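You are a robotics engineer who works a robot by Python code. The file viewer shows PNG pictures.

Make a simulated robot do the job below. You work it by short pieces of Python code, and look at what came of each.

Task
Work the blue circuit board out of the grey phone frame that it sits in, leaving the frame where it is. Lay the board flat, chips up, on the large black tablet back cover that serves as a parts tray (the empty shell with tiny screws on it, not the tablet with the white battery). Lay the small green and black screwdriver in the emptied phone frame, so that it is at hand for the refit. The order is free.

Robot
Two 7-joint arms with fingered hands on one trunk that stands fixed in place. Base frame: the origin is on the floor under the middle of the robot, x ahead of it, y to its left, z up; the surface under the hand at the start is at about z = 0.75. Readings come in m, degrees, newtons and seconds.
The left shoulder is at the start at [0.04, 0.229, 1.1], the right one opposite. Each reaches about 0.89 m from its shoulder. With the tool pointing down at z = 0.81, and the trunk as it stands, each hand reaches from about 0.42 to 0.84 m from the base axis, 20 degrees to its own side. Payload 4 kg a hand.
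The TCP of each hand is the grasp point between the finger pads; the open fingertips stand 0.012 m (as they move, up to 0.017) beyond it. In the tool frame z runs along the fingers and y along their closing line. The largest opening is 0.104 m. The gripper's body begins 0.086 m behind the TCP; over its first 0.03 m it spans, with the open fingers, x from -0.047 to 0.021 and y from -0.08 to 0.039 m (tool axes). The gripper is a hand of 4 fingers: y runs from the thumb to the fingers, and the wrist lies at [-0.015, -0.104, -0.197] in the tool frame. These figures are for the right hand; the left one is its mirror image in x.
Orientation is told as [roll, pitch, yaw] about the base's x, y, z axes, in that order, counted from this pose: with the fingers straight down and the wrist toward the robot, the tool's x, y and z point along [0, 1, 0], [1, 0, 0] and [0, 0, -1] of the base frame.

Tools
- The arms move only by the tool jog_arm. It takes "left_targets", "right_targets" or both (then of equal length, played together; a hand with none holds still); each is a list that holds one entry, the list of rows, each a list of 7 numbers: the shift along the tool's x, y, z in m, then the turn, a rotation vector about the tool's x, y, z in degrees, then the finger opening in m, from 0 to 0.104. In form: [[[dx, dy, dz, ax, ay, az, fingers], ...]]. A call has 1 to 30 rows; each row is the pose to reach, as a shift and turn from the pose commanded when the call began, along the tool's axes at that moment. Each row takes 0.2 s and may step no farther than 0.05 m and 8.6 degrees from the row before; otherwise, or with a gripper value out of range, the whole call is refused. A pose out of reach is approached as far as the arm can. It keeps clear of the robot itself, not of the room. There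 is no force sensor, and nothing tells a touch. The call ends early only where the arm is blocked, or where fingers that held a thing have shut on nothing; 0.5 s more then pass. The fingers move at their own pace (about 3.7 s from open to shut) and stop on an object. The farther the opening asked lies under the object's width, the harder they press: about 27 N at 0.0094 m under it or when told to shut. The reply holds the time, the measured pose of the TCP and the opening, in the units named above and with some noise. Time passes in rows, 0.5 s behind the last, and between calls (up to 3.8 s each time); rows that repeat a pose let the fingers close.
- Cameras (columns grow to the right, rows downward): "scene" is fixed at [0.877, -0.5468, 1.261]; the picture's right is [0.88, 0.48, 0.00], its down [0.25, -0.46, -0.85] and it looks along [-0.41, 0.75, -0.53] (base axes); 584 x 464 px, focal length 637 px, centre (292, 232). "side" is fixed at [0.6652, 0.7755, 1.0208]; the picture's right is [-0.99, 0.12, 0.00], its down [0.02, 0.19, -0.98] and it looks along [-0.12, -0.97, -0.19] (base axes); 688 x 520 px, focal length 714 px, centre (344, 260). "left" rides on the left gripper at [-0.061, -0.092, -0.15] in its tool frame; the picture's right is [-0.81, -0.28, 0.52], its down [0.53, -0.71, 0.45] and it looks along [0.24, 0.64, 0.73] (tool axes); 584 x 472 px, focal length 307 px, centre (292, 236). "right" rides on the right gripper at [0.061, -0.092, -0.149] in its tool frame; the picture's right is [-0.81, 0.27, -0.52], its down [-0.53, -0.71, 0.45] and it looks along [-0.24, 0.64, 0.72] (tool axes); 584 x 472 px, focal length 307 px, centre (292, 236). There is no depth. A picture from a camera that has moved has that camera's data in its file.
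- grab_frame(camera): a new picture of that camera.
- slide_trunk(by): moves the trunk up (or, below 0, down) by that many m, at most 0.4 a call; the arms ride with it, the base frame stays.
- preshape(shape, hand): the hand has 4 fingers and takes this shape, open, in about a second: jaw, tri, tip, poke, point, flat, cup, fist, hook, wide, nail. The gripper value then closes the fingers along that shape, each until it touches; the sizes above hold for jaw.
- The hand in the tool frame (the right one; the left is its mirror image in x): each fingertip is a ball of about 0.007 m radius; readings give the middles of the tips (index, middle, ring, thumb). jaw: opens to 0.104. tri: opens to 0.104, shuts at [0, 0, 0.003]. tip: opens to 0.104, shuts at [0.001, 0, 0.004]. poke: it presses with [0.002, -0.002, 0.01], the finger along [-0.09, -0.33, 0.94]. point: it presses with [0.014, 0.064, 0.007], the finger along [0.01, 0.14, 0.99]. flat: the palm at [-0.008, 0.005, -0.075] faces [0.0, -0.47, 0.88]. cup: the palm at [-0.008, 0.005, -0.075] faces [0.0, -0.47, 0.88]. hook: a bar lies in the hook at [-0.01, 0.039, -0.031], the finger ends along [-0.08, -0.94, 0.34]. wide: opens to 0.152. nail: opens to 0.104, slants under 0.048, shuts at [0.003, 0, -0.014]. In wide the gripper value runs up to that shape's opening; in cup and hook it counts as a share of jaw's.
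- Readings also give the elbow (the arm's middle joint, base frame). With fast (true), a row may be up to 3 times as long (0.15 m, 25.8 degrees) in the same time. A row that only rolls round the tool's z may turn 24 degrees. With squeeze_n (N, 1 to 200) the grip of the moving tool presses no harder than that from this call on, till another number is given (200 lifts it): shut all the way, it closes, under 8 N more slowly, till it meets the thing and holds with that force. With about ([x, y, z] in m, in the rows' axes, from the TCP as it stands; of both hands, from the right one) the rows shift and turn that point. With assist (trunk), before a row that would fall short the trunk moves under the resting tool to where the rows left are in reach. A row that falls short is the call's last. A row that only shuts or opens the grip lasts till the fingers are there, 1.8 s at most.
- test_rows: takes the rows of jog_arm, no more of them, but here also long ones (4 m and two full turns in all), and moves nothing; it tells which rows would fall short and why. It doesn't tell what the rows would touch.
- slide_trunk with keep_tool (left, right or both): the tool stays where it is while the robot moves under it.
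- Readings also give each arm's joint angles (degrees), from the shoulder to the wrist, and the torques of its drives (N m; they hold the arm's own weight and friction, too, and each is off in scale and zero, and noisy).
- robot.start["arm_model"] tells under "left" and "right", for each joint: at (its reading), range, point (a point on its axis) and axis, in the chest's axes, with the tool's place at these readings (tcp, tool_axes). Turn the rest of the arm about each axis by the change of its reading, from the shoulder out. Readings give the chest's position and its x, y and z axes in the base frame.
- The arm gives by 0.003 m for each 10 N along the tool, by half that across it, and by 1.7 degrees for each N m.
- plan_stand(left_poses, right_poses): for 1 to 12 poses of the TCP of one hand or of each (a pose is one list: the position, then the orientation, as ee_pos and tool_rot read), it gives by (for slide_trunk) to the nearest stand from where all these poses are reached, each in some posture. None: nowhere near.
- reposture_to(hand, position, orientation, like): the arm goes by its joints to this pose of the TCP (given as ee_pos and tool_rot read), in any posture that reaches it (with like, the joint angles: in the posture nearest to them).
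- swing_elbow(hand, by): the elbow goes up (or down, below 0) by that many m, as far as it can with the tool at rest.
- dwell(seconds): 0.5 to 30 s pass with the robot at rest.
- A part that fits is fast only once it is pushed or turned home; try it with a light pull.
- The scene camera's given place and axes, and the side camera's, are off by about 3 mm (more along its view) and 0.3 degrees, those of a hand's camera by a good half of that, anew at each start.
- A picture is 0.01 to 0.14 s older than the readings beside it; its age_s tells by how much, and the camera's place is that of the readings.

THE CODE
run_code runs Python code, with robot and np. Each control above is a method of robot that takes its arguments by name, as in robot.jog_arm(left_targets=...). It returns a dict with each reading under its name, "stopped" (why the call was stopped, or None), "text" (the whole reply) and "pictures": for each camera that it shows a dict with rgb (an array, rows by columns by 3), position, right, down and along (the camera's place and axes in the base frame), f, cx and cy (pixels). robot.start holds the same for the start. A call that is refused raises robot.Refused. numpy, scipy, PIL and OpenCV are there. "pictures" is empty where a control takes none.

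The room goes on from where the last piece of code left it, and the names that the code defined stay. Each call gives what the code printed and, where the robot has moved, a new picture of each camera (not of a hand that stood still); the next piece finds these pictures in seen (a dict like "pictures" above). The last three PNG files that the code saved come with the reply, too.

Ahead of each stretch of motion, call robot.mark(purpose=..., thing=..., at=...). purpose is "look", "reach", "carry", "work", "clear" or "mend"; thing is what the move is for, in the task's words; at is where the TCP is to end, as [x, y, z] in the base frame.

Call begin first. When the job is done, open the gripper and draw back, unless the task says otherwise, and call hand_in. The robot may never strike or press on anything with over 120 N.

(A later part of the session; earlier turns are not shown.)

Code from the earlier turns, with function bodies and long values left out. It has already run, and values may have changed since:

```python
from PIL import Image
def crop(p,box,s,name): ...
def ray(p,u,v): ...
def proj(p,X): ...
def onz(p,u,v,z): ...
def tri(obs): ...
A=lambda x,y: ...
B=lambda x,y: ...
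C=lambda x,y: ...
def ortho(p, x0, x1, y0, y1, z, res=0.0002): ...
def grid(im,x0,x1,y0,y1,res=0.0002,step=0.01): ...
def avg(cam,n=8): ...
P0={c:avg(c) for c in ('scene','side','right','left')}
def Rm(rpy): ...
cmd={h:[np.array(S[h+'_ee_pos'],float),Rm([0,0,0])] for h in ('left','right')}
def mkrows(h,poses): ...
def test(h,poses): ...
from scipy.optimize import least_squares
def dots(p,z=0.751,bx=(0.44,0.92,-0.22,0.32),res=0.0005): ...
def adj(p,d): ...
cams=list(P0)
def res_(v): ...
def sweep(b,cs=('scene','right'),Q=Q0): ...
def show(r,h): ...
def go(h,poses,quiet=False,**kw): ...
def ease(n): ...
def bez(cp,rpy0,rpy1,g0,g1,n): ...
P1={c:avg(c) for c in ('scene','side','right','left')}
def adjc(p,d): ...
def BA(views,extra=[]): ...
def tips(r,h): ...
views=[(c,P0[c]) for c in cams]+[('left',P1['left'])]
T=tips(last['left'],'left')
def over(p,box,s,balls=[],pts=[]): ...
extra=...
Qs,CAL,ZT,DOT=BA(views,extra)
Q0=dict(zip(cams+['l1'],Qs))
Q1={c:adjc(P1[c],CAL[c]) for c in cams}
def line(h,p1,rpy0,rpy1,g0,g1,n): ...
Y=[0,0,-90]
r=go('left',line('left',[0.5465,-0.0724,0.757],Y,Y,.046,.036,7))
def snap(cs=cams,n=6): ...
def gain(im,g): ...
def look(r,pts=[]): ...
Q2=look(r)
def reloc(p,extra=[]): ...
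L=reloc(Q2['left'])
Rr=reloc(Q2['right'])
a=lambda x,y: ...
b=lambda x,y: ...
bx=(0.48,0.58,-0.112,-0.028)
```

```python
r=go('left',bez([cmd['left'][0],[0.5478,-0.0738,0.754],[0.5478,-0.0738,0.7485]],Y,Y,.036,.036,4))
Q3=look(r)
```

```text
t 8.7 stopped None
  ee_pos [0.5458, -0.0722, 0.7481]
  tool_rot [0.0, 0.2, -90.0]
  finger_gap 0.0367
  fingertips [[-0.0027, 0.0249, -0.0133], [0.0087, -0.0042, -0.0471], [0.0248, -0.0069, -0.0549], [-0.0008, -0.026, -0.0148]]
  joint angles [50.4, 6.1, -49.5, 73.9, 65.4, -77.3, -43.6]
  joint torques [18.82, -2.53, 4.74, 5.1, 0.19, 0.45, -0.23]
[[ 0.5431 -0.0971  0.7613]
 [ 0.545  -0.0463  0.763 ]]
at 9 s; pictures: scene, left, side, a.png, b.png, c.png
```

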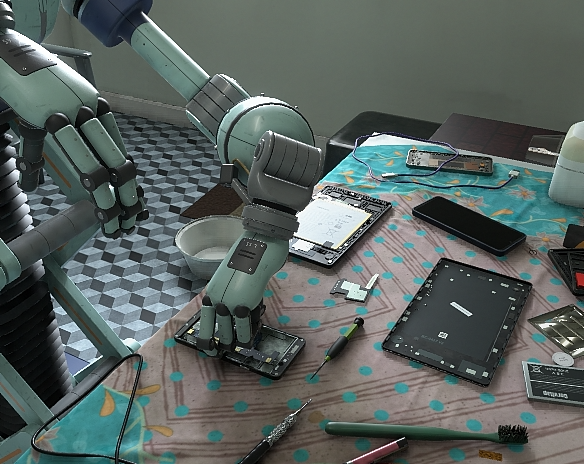

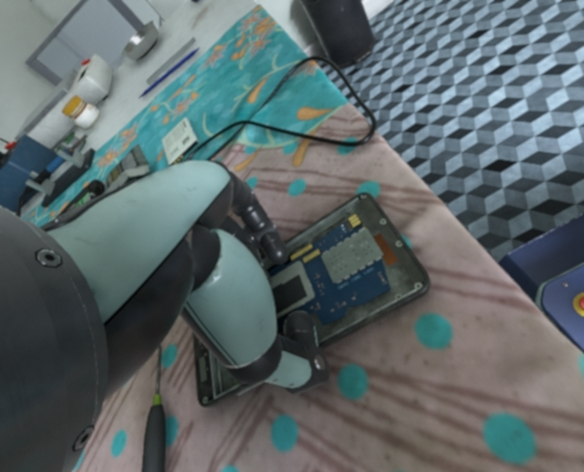

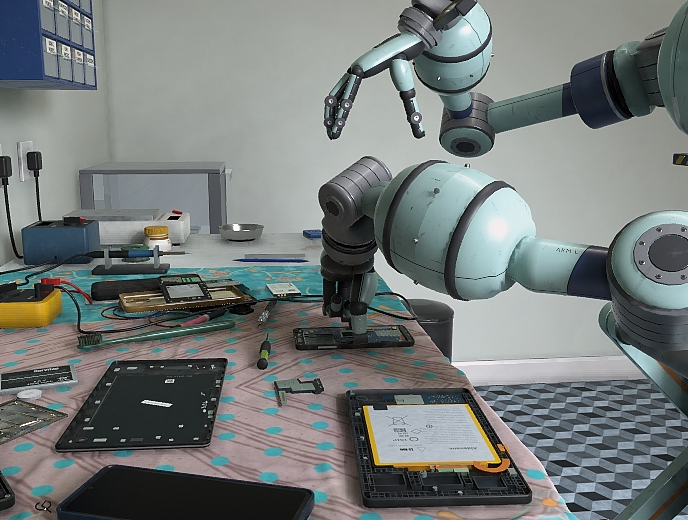

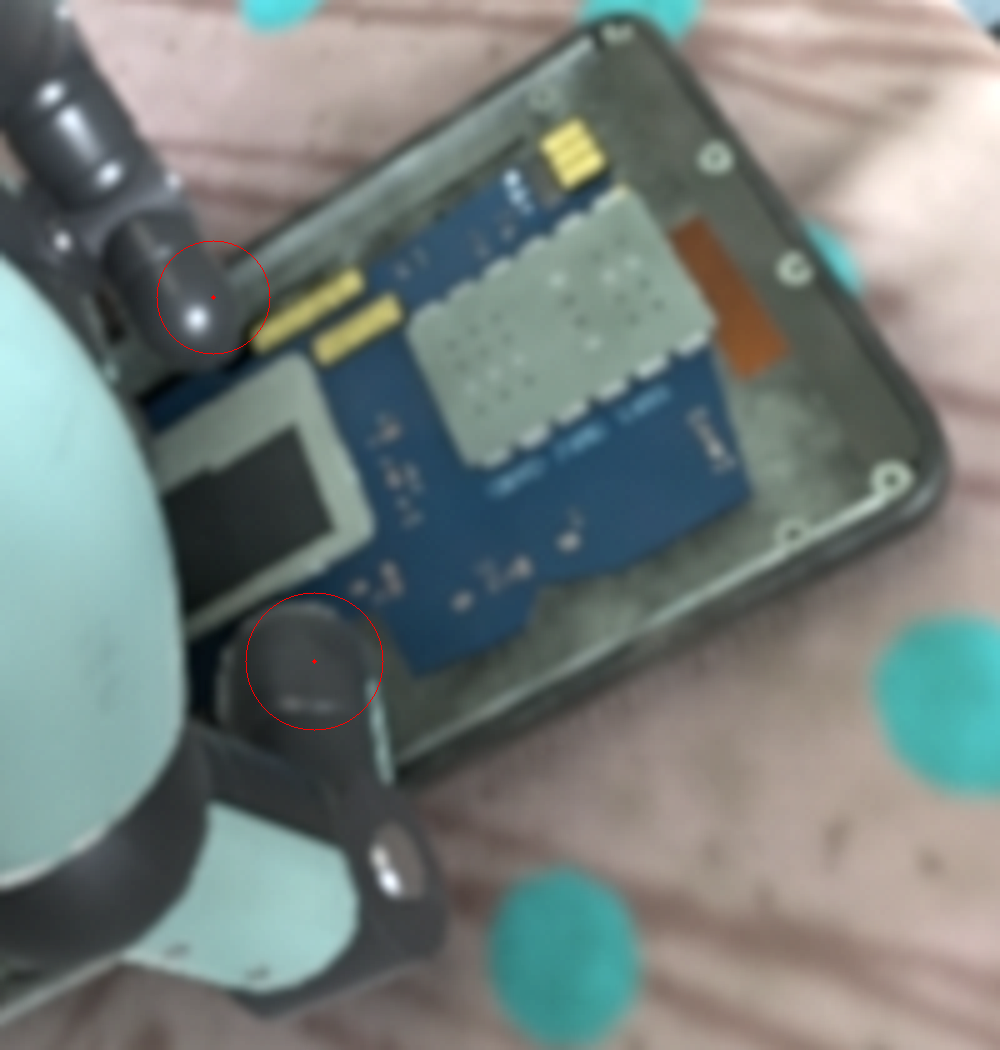

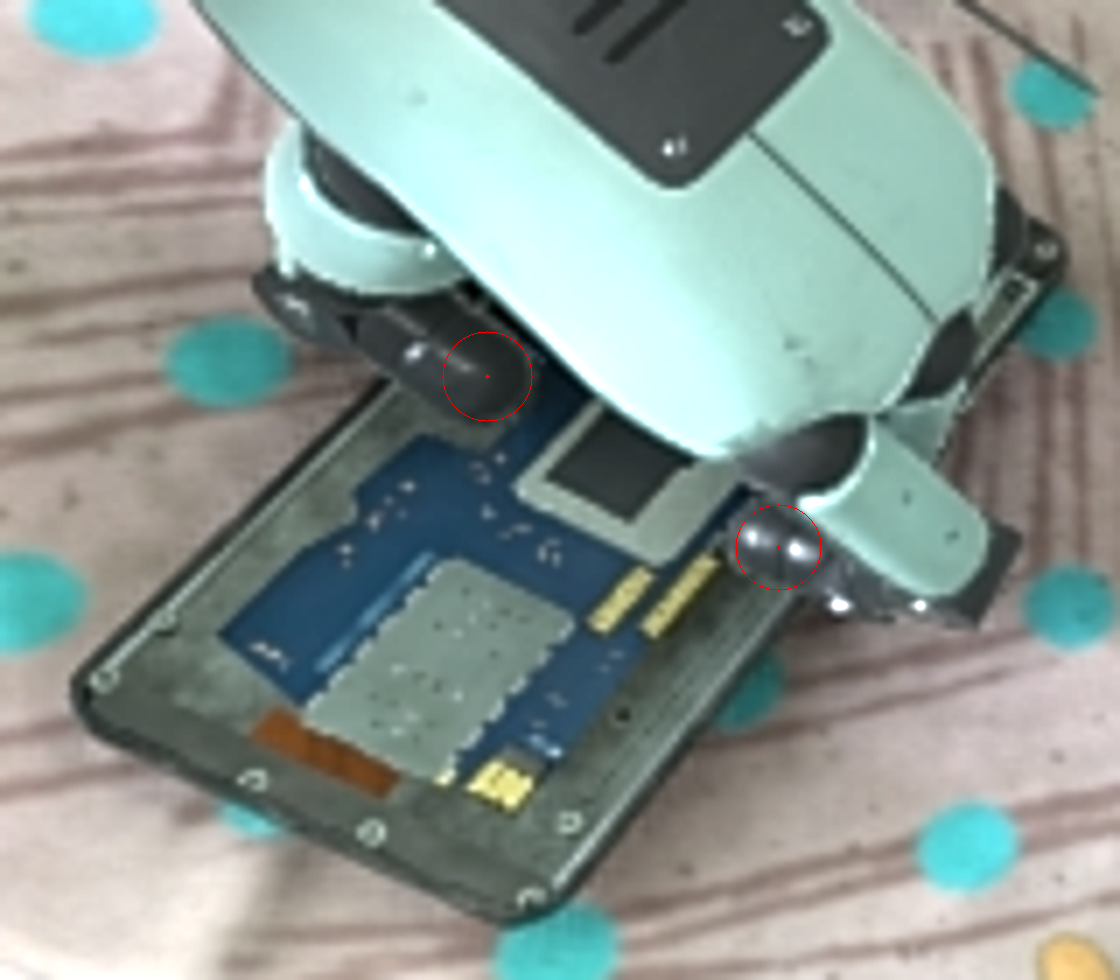

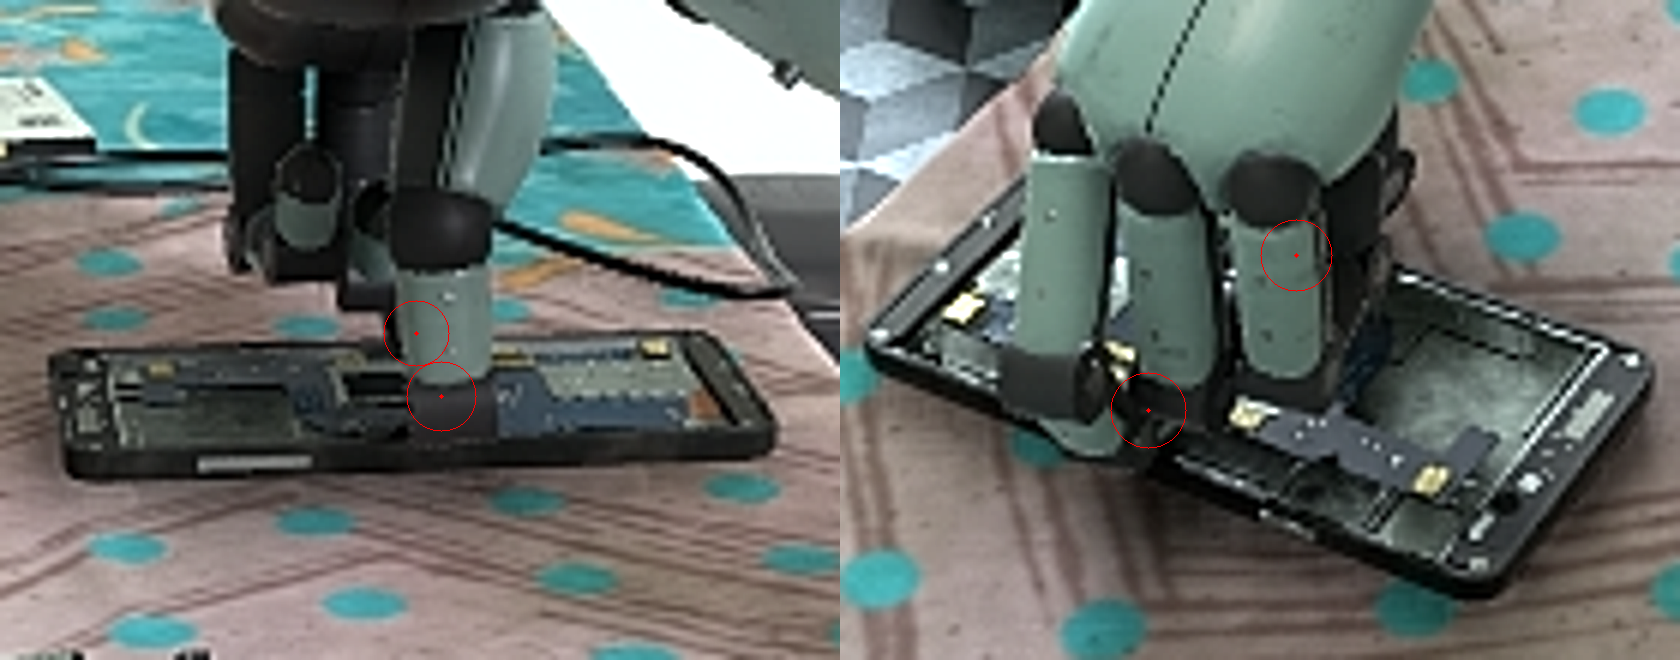

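```python
QQ=dict(l=reloc(Q3['left']),r=reloc(Q3['right'])); QP=dict(l=L,r=Rr)
for n,b in dict(chip=(.53,.546,-.082,-.062),shield=(.492,.517,-.079,-.061),pcbL=(.495,.53,-.054,-.041),gold=(.518,.536,-.094,-.081),gold2=(.487,.5,-.095,-.082),flex=(.483,.488,-.08,-.05),bot=(.476,.483,-.09,-.05),cloth=(.52,.535,-.026,0)).items(): print(n,sweep(b,('l','r'),QP),sweep(b,('l','r'),QQ))
a=lambda x,y:(QQ['l'],240+x/5-.5,190+y/5-.5); b=lambda x,y:(QQ['r'],x/7-.5,200+y/7-.5)
print('thumb',tri([a(298,678),b(487,376)])); print('index',tri([a(190,310),b(771,550)]))
Image.fromarray(np.vstack([np.hstack([grid(gain(ortho(c,*bx,0.7563,res=.00018),1.6),*bx,res=.00018) for c in q]) for q in ([L,Rr,Q2['scene']],[QQ['l'],QQ['r'],Q3['scene']])])).save('c.png')
Image.fromarray(gain(np.vstack([over(q['side'],(285,310,425,360),9) for q in (Q1,Q2,Q3)]),1.6)).save('b.png')
```

```text
reloc 7 [ 0.0024 -0.0013  0.0004  0.0013  0.0007 -0.0005] 0.6630169731531808
reloc 28 [ 0.0001  0.     -0.      0.0001 -0.0003 -0.0001] 0.21614596366605648
chip (np.float64(0.758), np.float64(0.97)) (np.float64(0.7582), np.float64(0.97))
shield (np.float64(0.7572), np.float64(0.89)) (np.float64(0.7582), np.float64(0.87))
pcbL (np.float64(0.756), np.float64(0.7)) (np.float64(0.7542), np.float64(0.5))
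gold (np.float64(0.7577), np.float64(0.96)) (np.float64(0.7587), np.float64(0.92))
gold2 (np.float64(0.7575), np.float64(0.87)) (np.float64(0.7592), np.float64(0.86))
flex (np.float64(0.7537), np.float64(0.78)) (np.float64(0.7537), np.float64(0.83))
bot (np.float64(0.7565), np.float64(0.72)) (np.float64(0.7567), np.float64(0.71))
cloth (np.float64(0.7502), np.float64(0.98)) (np.float64(0.7502), np.float64(0.98))
thumb (array([ 0.5447, -0.046 ,  0.7626]), [array([-0.6,  0.3]), array([-0.2,  0.2])])
index (array([ 0.5424, -0.0965,  0.7623]), [array([ 1. , -0.4]), array([ 0.3, -0.5])])
at 9 s; pictures: c.png, b.png
```

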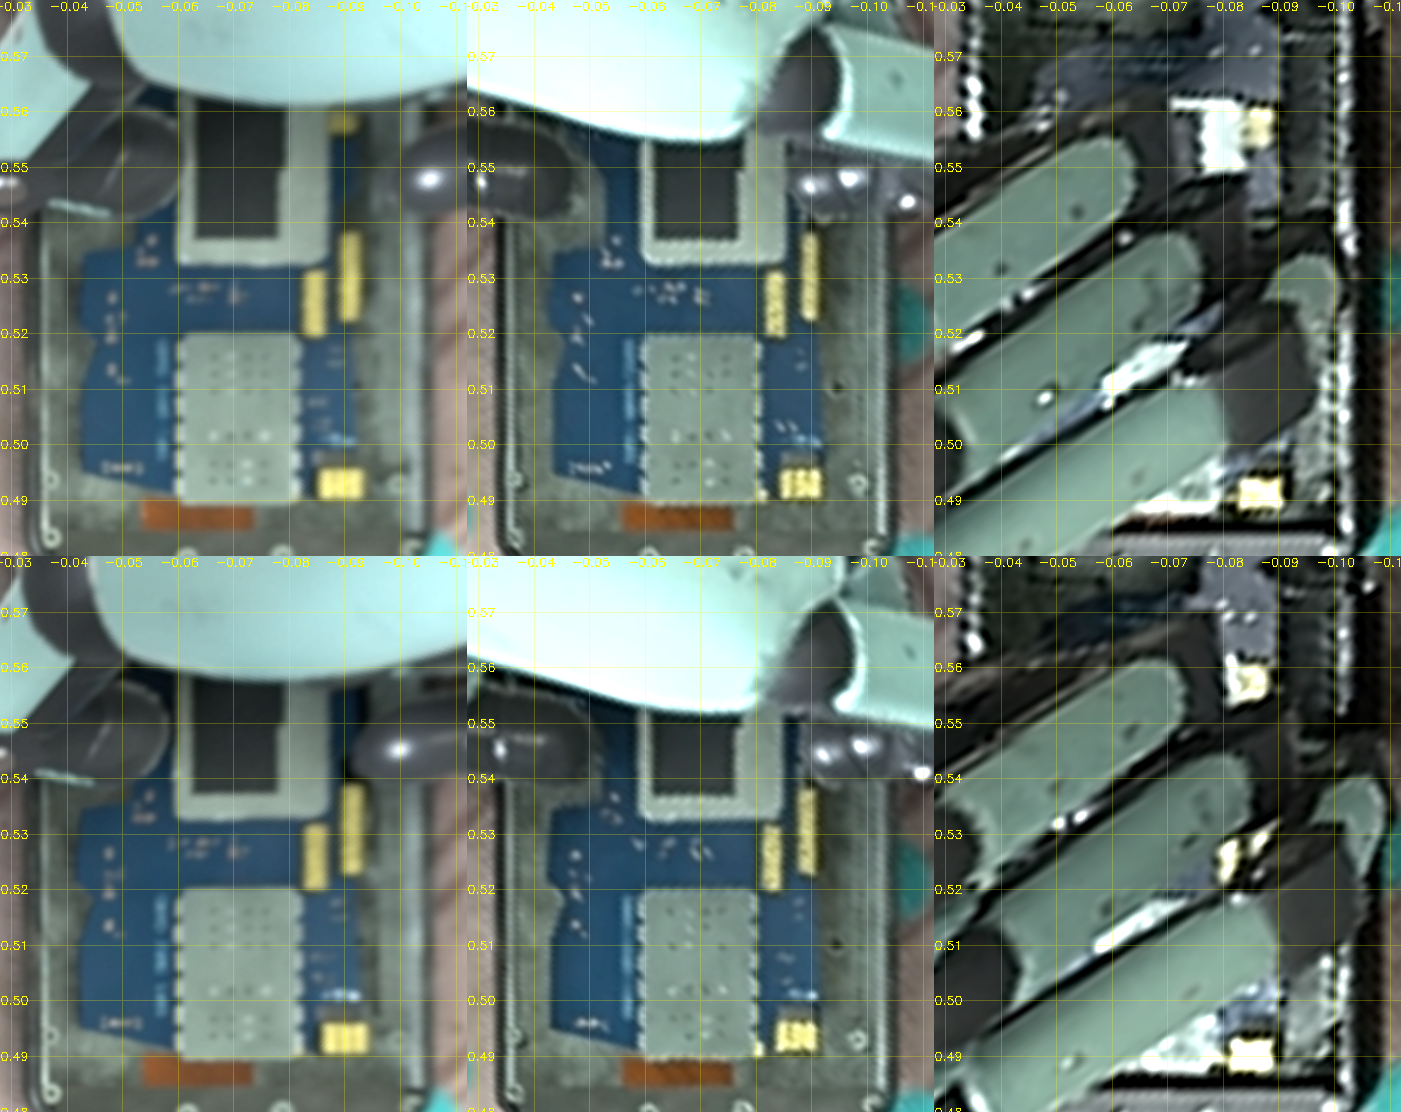

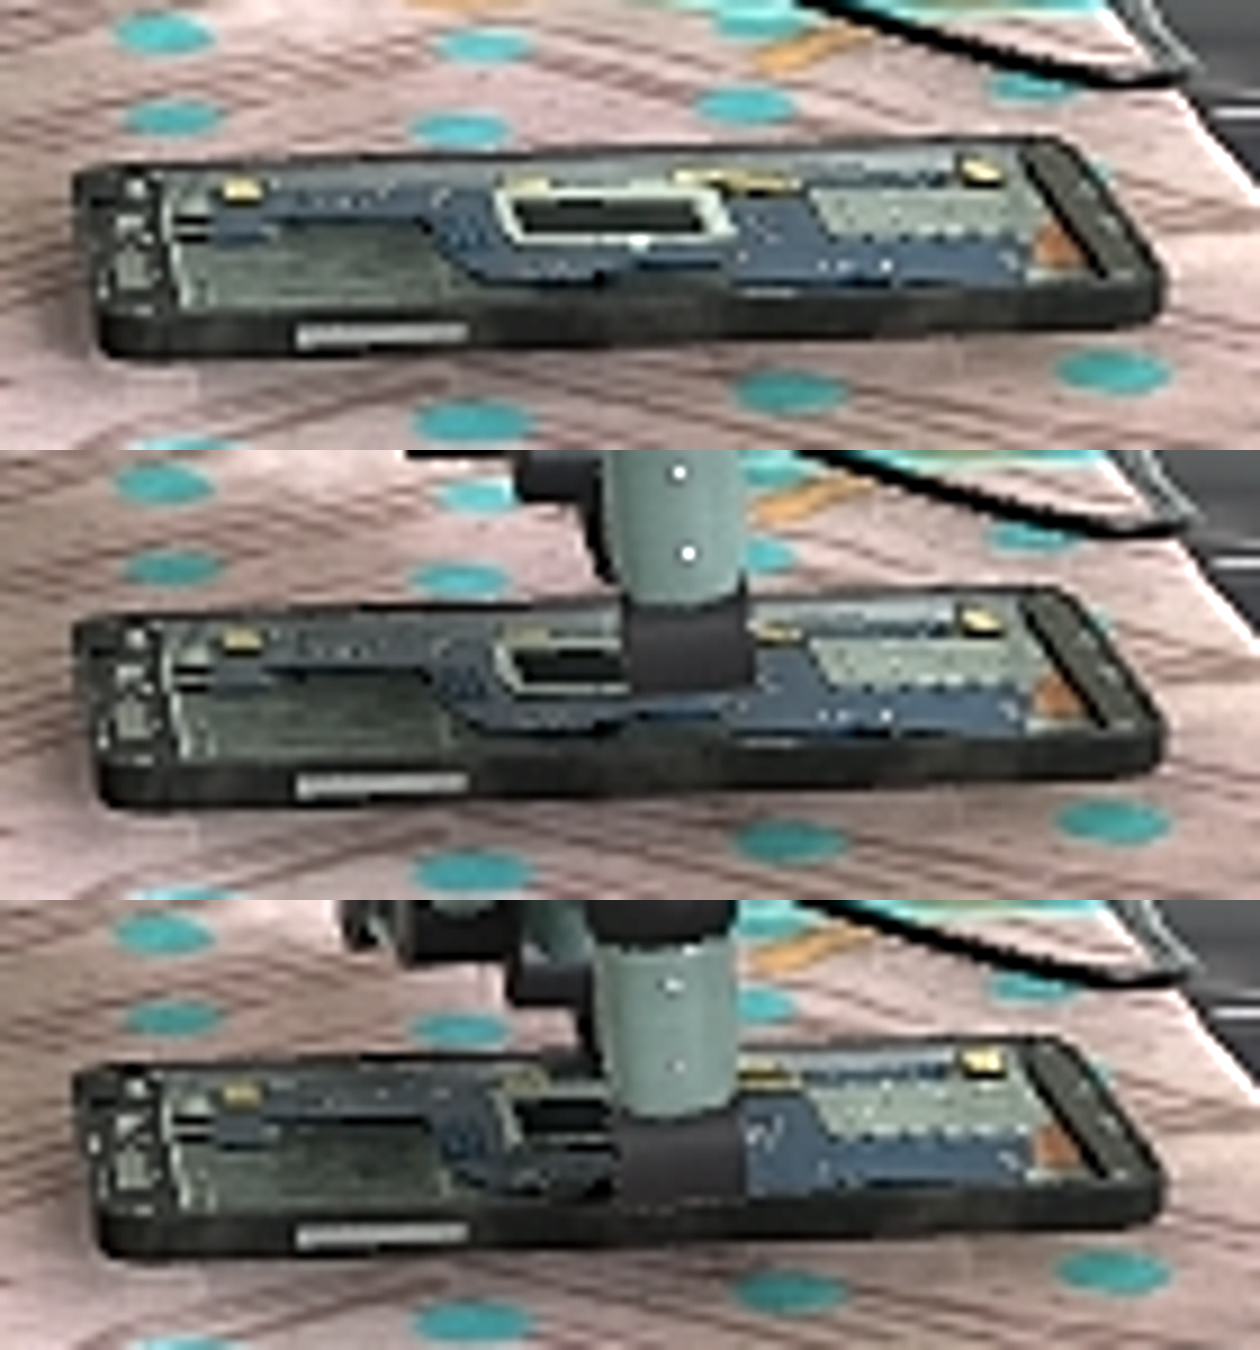

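```python
def gam(im,g=0.55): return (255*(im/255.)**g).astype(np.uint8)
t=[over(P0['right'],(222,385,272,435),10),over(P0['right'],(282,200,332,250),10),over(P0['left'],(312,378,362,428),10)]
t2=[over(P0['scene'],(98,195,148,245),10),over(P0['side'],(432,208,482,258),10),over(P0['side'],(268,215,318,265),10)]
Image.fromarray(gam(np.vstack([np.hstack(t),np.hstack(t2)]))).save('a.png')
t=[over(P1['left'],(278,308,328,358),10),over(Q3['left'],(275,300,325,350),10),over(P1['left'],(248,215,298,265),10)]
t2=[over(P0['scene'],(325,60,375,110),10),over(P0['scene'],(400,72,450,122),10),over(P0['scene'],(8,150,58,200),10)]
Image.fromarray(gam(np.vstack([np.hstack(t),np.hstack(t2)]))).save('b.png')
```

```text
at 9 s; pictures: a.png, b.png
```

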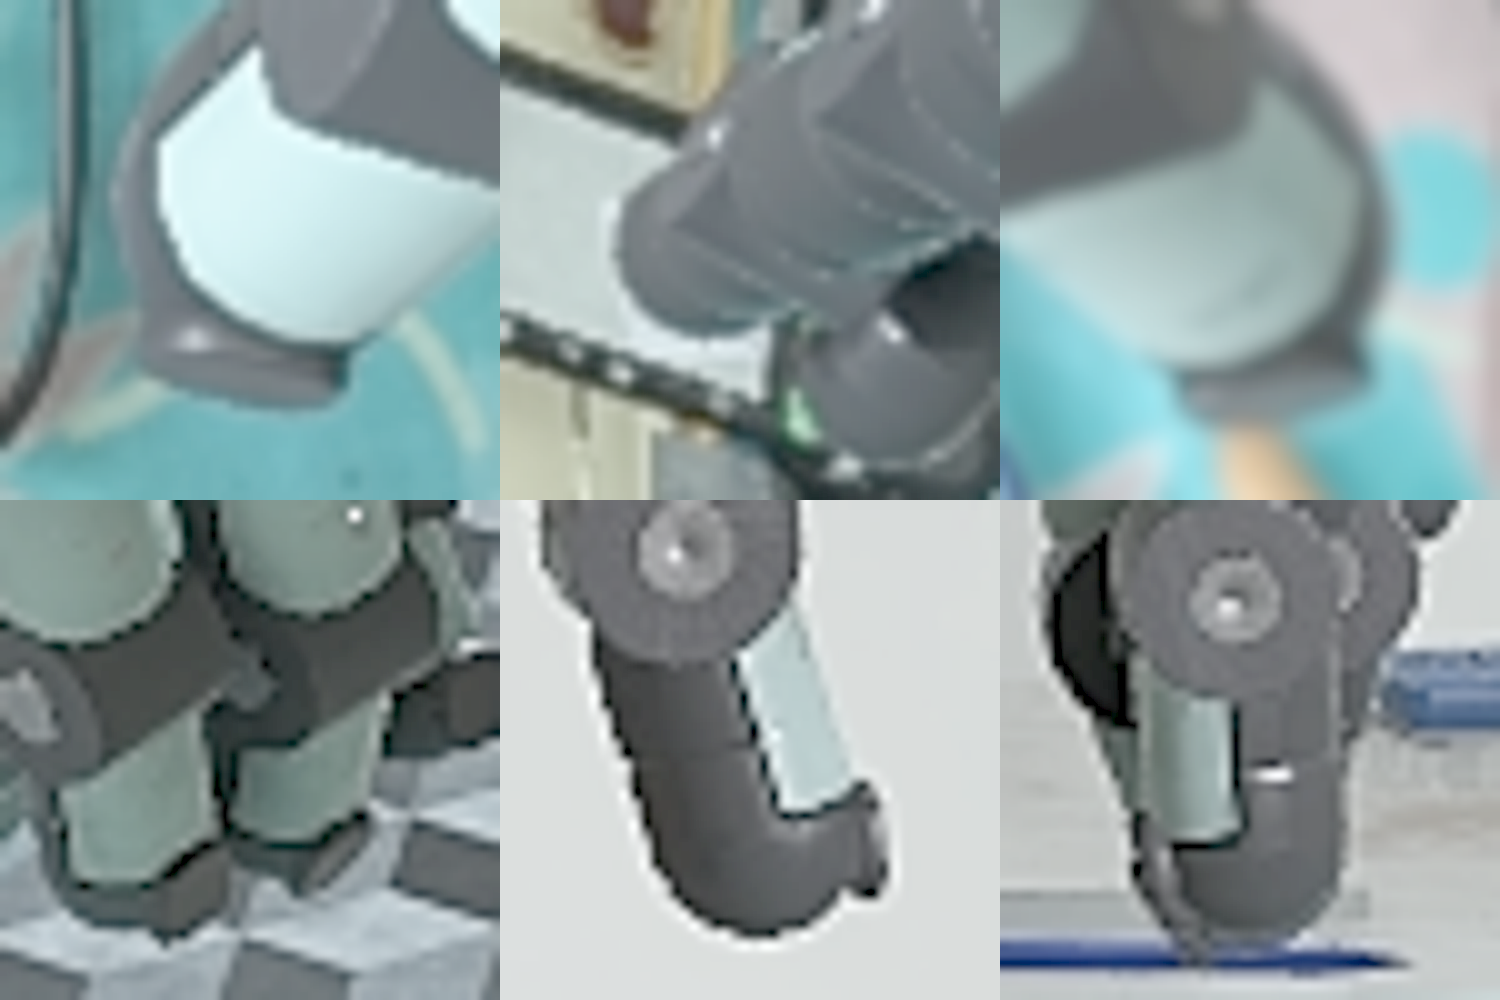

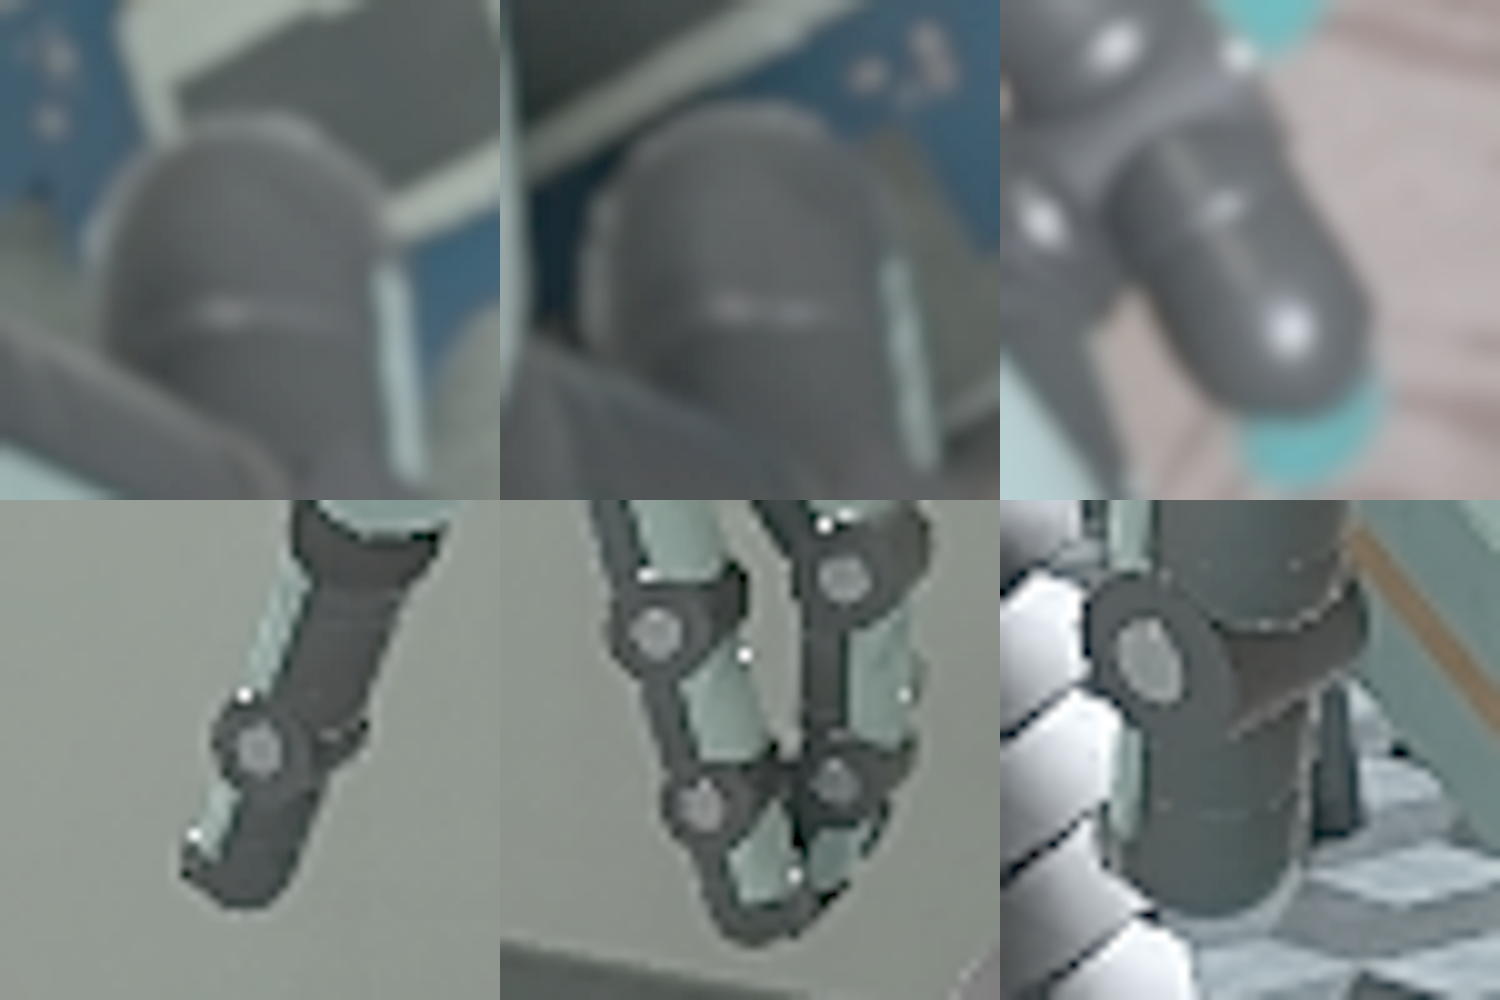

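```python
robot.mark(purpose='mend',thing='blue circuit board',at=[0.545,-0.0707,0.7485])
r=go('left',[([0.5478,-0.0738,0.7515],Y,.036),([0.5473,-0.073,0.753],Y,.043),([0.5468,-0.0722,0.7525],Y,.043),([0.5468,-0.0722,0.751],Y,.043),([0.5468,-0.0722,0.7495],Y,.043),([0.5468,-0.0722,0.7485],Y,.043)])
Q4=look(r)
Image.fromarray(gain(np.vstack([over(q['side'],(285,310,425,360),9) for q in (Q2,Q3,Q4)]),1.6)).save('c.png')
QQ=dict(l=reloc(Q4['left']),r=reloc(Q4['right']))
REG=dict(chip=(.53,.546,-.082,-.062),shield=(.492,.517,-.079,-.061),pcbL=(.495,.53,-.054,-.041),gold=(.518,.536,-.094,-.081),gold2=(.487,.5,-.095,-.082),flex=(.483,.488,-.08,-.05),bot=(.476,.483,-.09,-.05))
for n,b in REG.items(): print(n,sweep(b,('l','r'),QP),sweep(b,('l','r'),QQ))
```

```text
t 10.1 stopped None
  ee_pos [0.5448, -0.0712, 0.7493]
  tool_rot [-0.1, 0.3, -90.0]
  finger_gap 0.0429
  fingertips [[-0.0008, 0.0279, -0.0147], [0.0087, -0.0042, -0.0471], [0.0248, -0.0069, -0.0549], [-0.0011, -0.0288, -0.014]]
  joint angles [50.3, 6.3, -49.4, 74.3, 65.3, -77.5, -43.4]
  joint torques [19.96, -3.6, 5.18, 5.59, 0.19, 0.45, -0.17]
[[ 0.544  -0.0992  0.7639]
 [ 0.5437 -0.0425  0.7635]]
reloc 7 [ 0.0007 -0.0004 -0.0012  0.0013  0.0006 -0.0001] 0.4301876204098238
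reloc 28 [ 0.0001 -0.0001  0.0002 -0.0001 -0.0005 -0.0001] 0.30522308912793034
chip (np.float64(0.758), np.float64(0.97)) (np.float64(0.758), np.float64(0.98))
shield (np.float64(0.7572), np.float64(0.89)) (np.float64(0.7572), np.float64(0.87))
pcbL (np.float64(0.756), np.float64(0.7)) (np.float64(0.7557), np.float64(0.52))
gold (np.float64(0.7577), np.float64(0.96)) (np.float64(0.7577), np.float64(0.97))
gold2 (np.float64(0.7575), np.float64(0.87)) (np.float64(0.7577), np.float64(0.87))
flex (np.float64(0.7537), np.float64(0.78)) (np.float64(0.7537), np.float64(0.85))
bot (np.float64(0.7565), np.float64(0.72)) (np.float64(0.7567), np.float64(0.72))
at 10 s; pictures: scene, left, side, a.png, b.png, c.png
```

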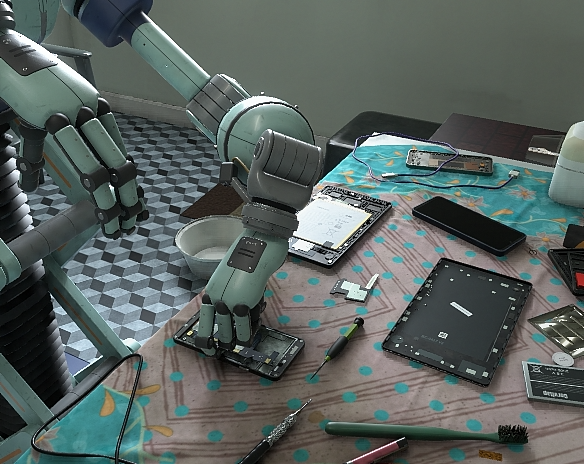

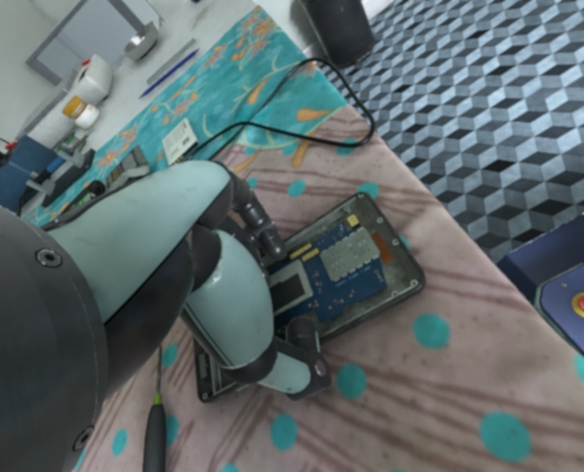

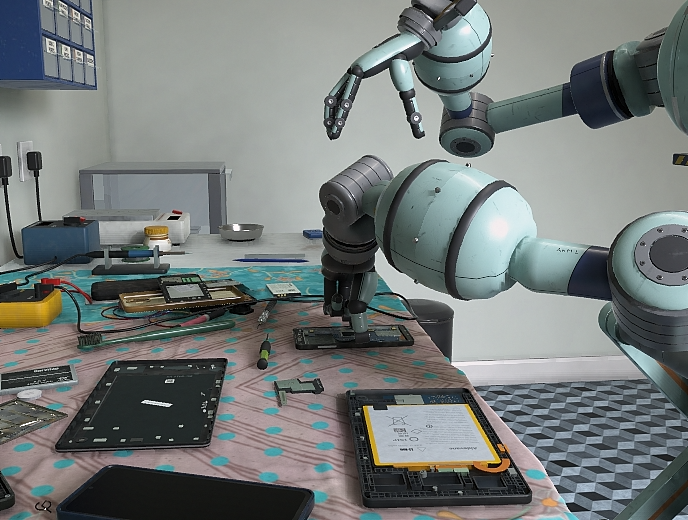

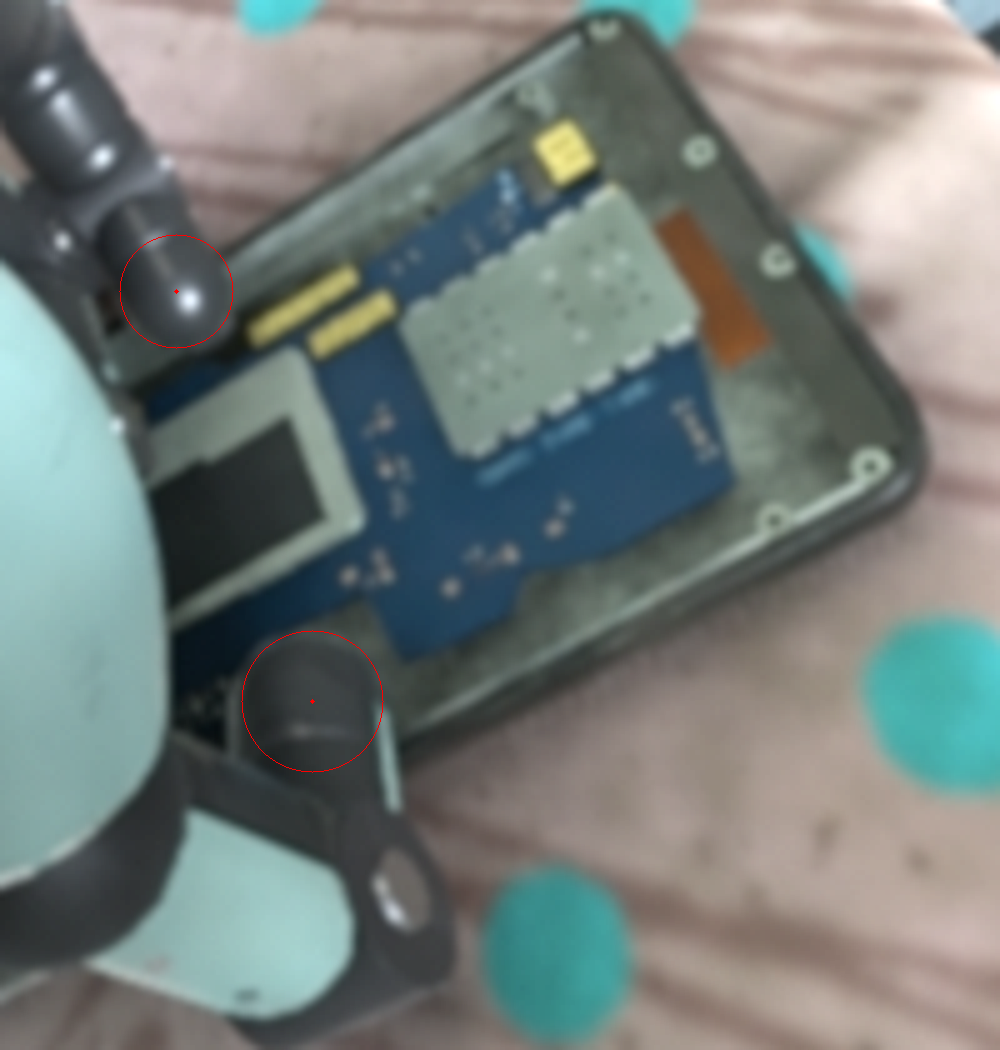

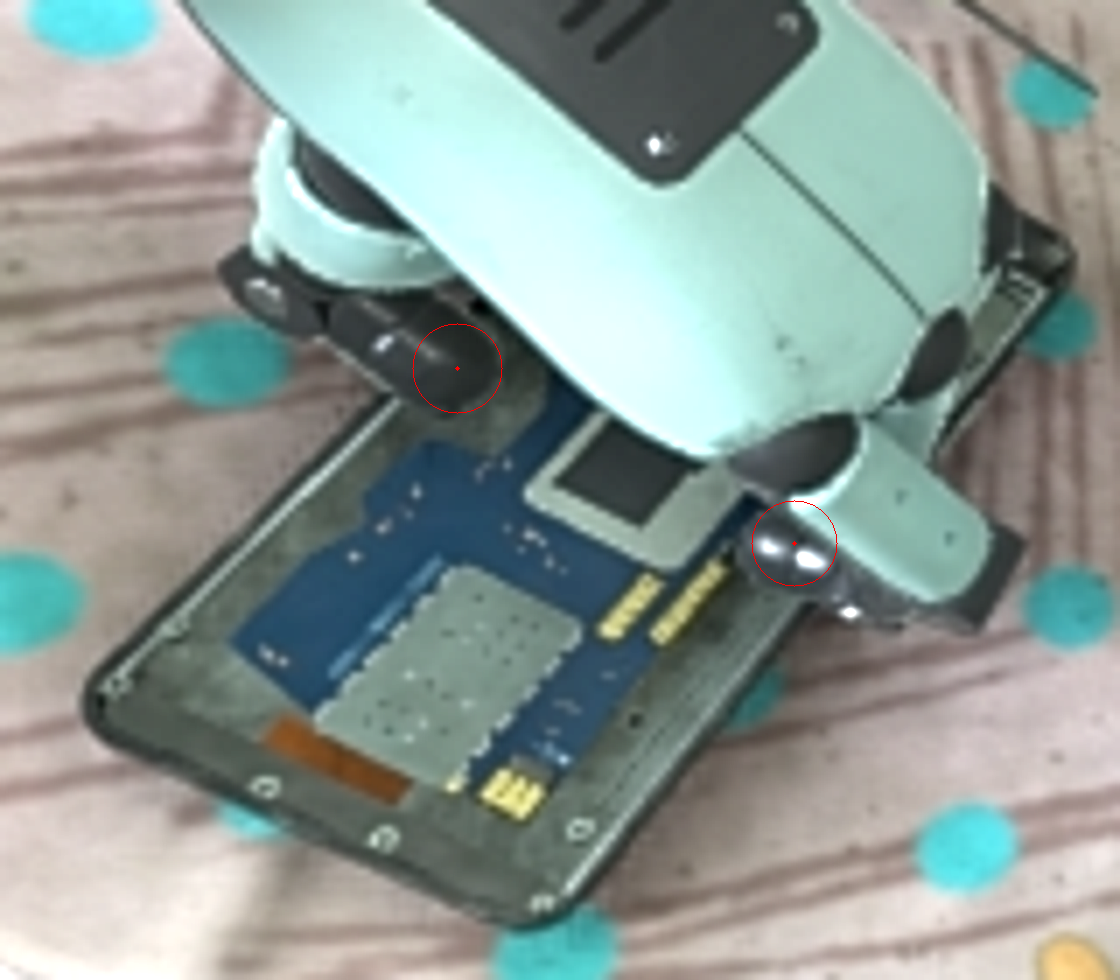

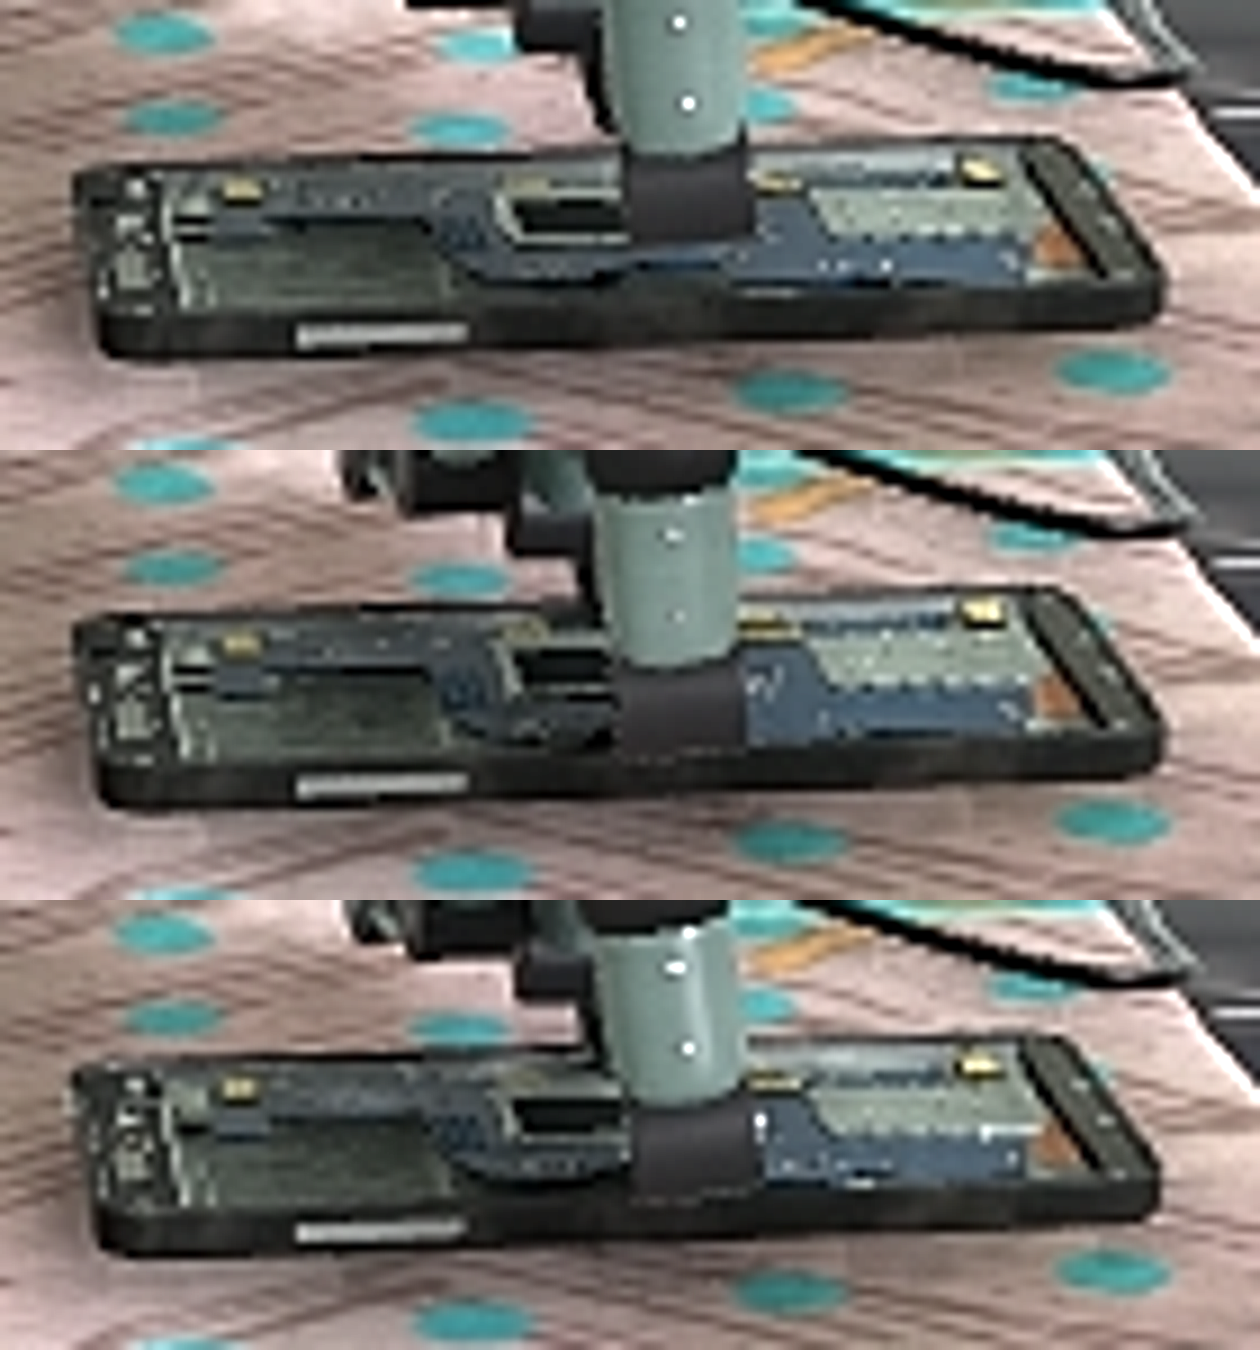

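```python
robot.mark(purpose='reach',thing='blue circuit board',at=[0.545,-0.0712,0.747])
Y2=[0,2.2,-90]
r=go('left',line('left',[0.5468,-0.0724,0.7467],Y,Y2,.043,.043,3))
Q5=look(r)
Image.fromarray(gain(np.vstack([over(q['side'],(285,310,425,360),9) for q in (Q3,Q4,Q5)]),1.6)).save('c.png')
QQ=dict(l=reloc(Q5['left']),r=reloc(Q5['right']))
for n,b in REG.items(): print(n,sweep(b,('l','r'),QP),sweep(b,('l','r'),QQ))
```

```text
t 11.0 stopped None
  ee_pos [0.545, -0.0715, 0.7485]
  tool_rot [0.2, 1.9, -89.8]
  finger_gap 0.0432
  fingertips [[-0.0021, 0.0277, -0.0149], [0.0087, -0.0042, -0.0471], [0.0248, -0.0069, -0.0549], [-0.0011, -0.0288, -0.014]]
  joint angles [51.0, 5.8, -50.4, 74.1, 64.2, -78.1, -42.3]
  joint torques [17.95, -2.31, 4.43, 5.65, 0.24, 0.38, -0.26]
[[ 0.5429 -0.0997  0.7625]
 [ 0.5438 -0.0432  0.7634]]
reloc 7 [ 0.0014 -0.0015 -0.0001  0.0019 -0.0005 -0.0022] 0.5488254907309592
reloc 27 [ 0.      0.      0.0001  0.0001 -0.0004 -0.0001] 0.22125180105753045
chip (np.float64(0.758), np.float64(0.97)) (np.float64(0.758), np.float64(0.98))
shield (np.float64(0.7572), np.float64(0.89)) (np.float64(0.757), np.float64(0.87))
pcbL (np.float64(0.756), np.float64(0.7)) (np.float64(0.7557), np.float64(0.66))
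gold (np.float64(0.7577), np.float64(0.96)) (np.float64(0.7577), np.float64(0.97))
gold2 (np.float64(0.7575), np.float64(0.87)) (np.float64(0.7575), np.float64(0.87))
flex (np.float64(0.7537), np.float64(0.78)) (np.float64(0.7535), np.float64(0.83))
bot (np.float64(0.7565), np.float64(0.72)) (np.float64(0.7567), np.float64(0.78))
at 11 s; pictures: scene, side, a.png, b.png, c.png
```

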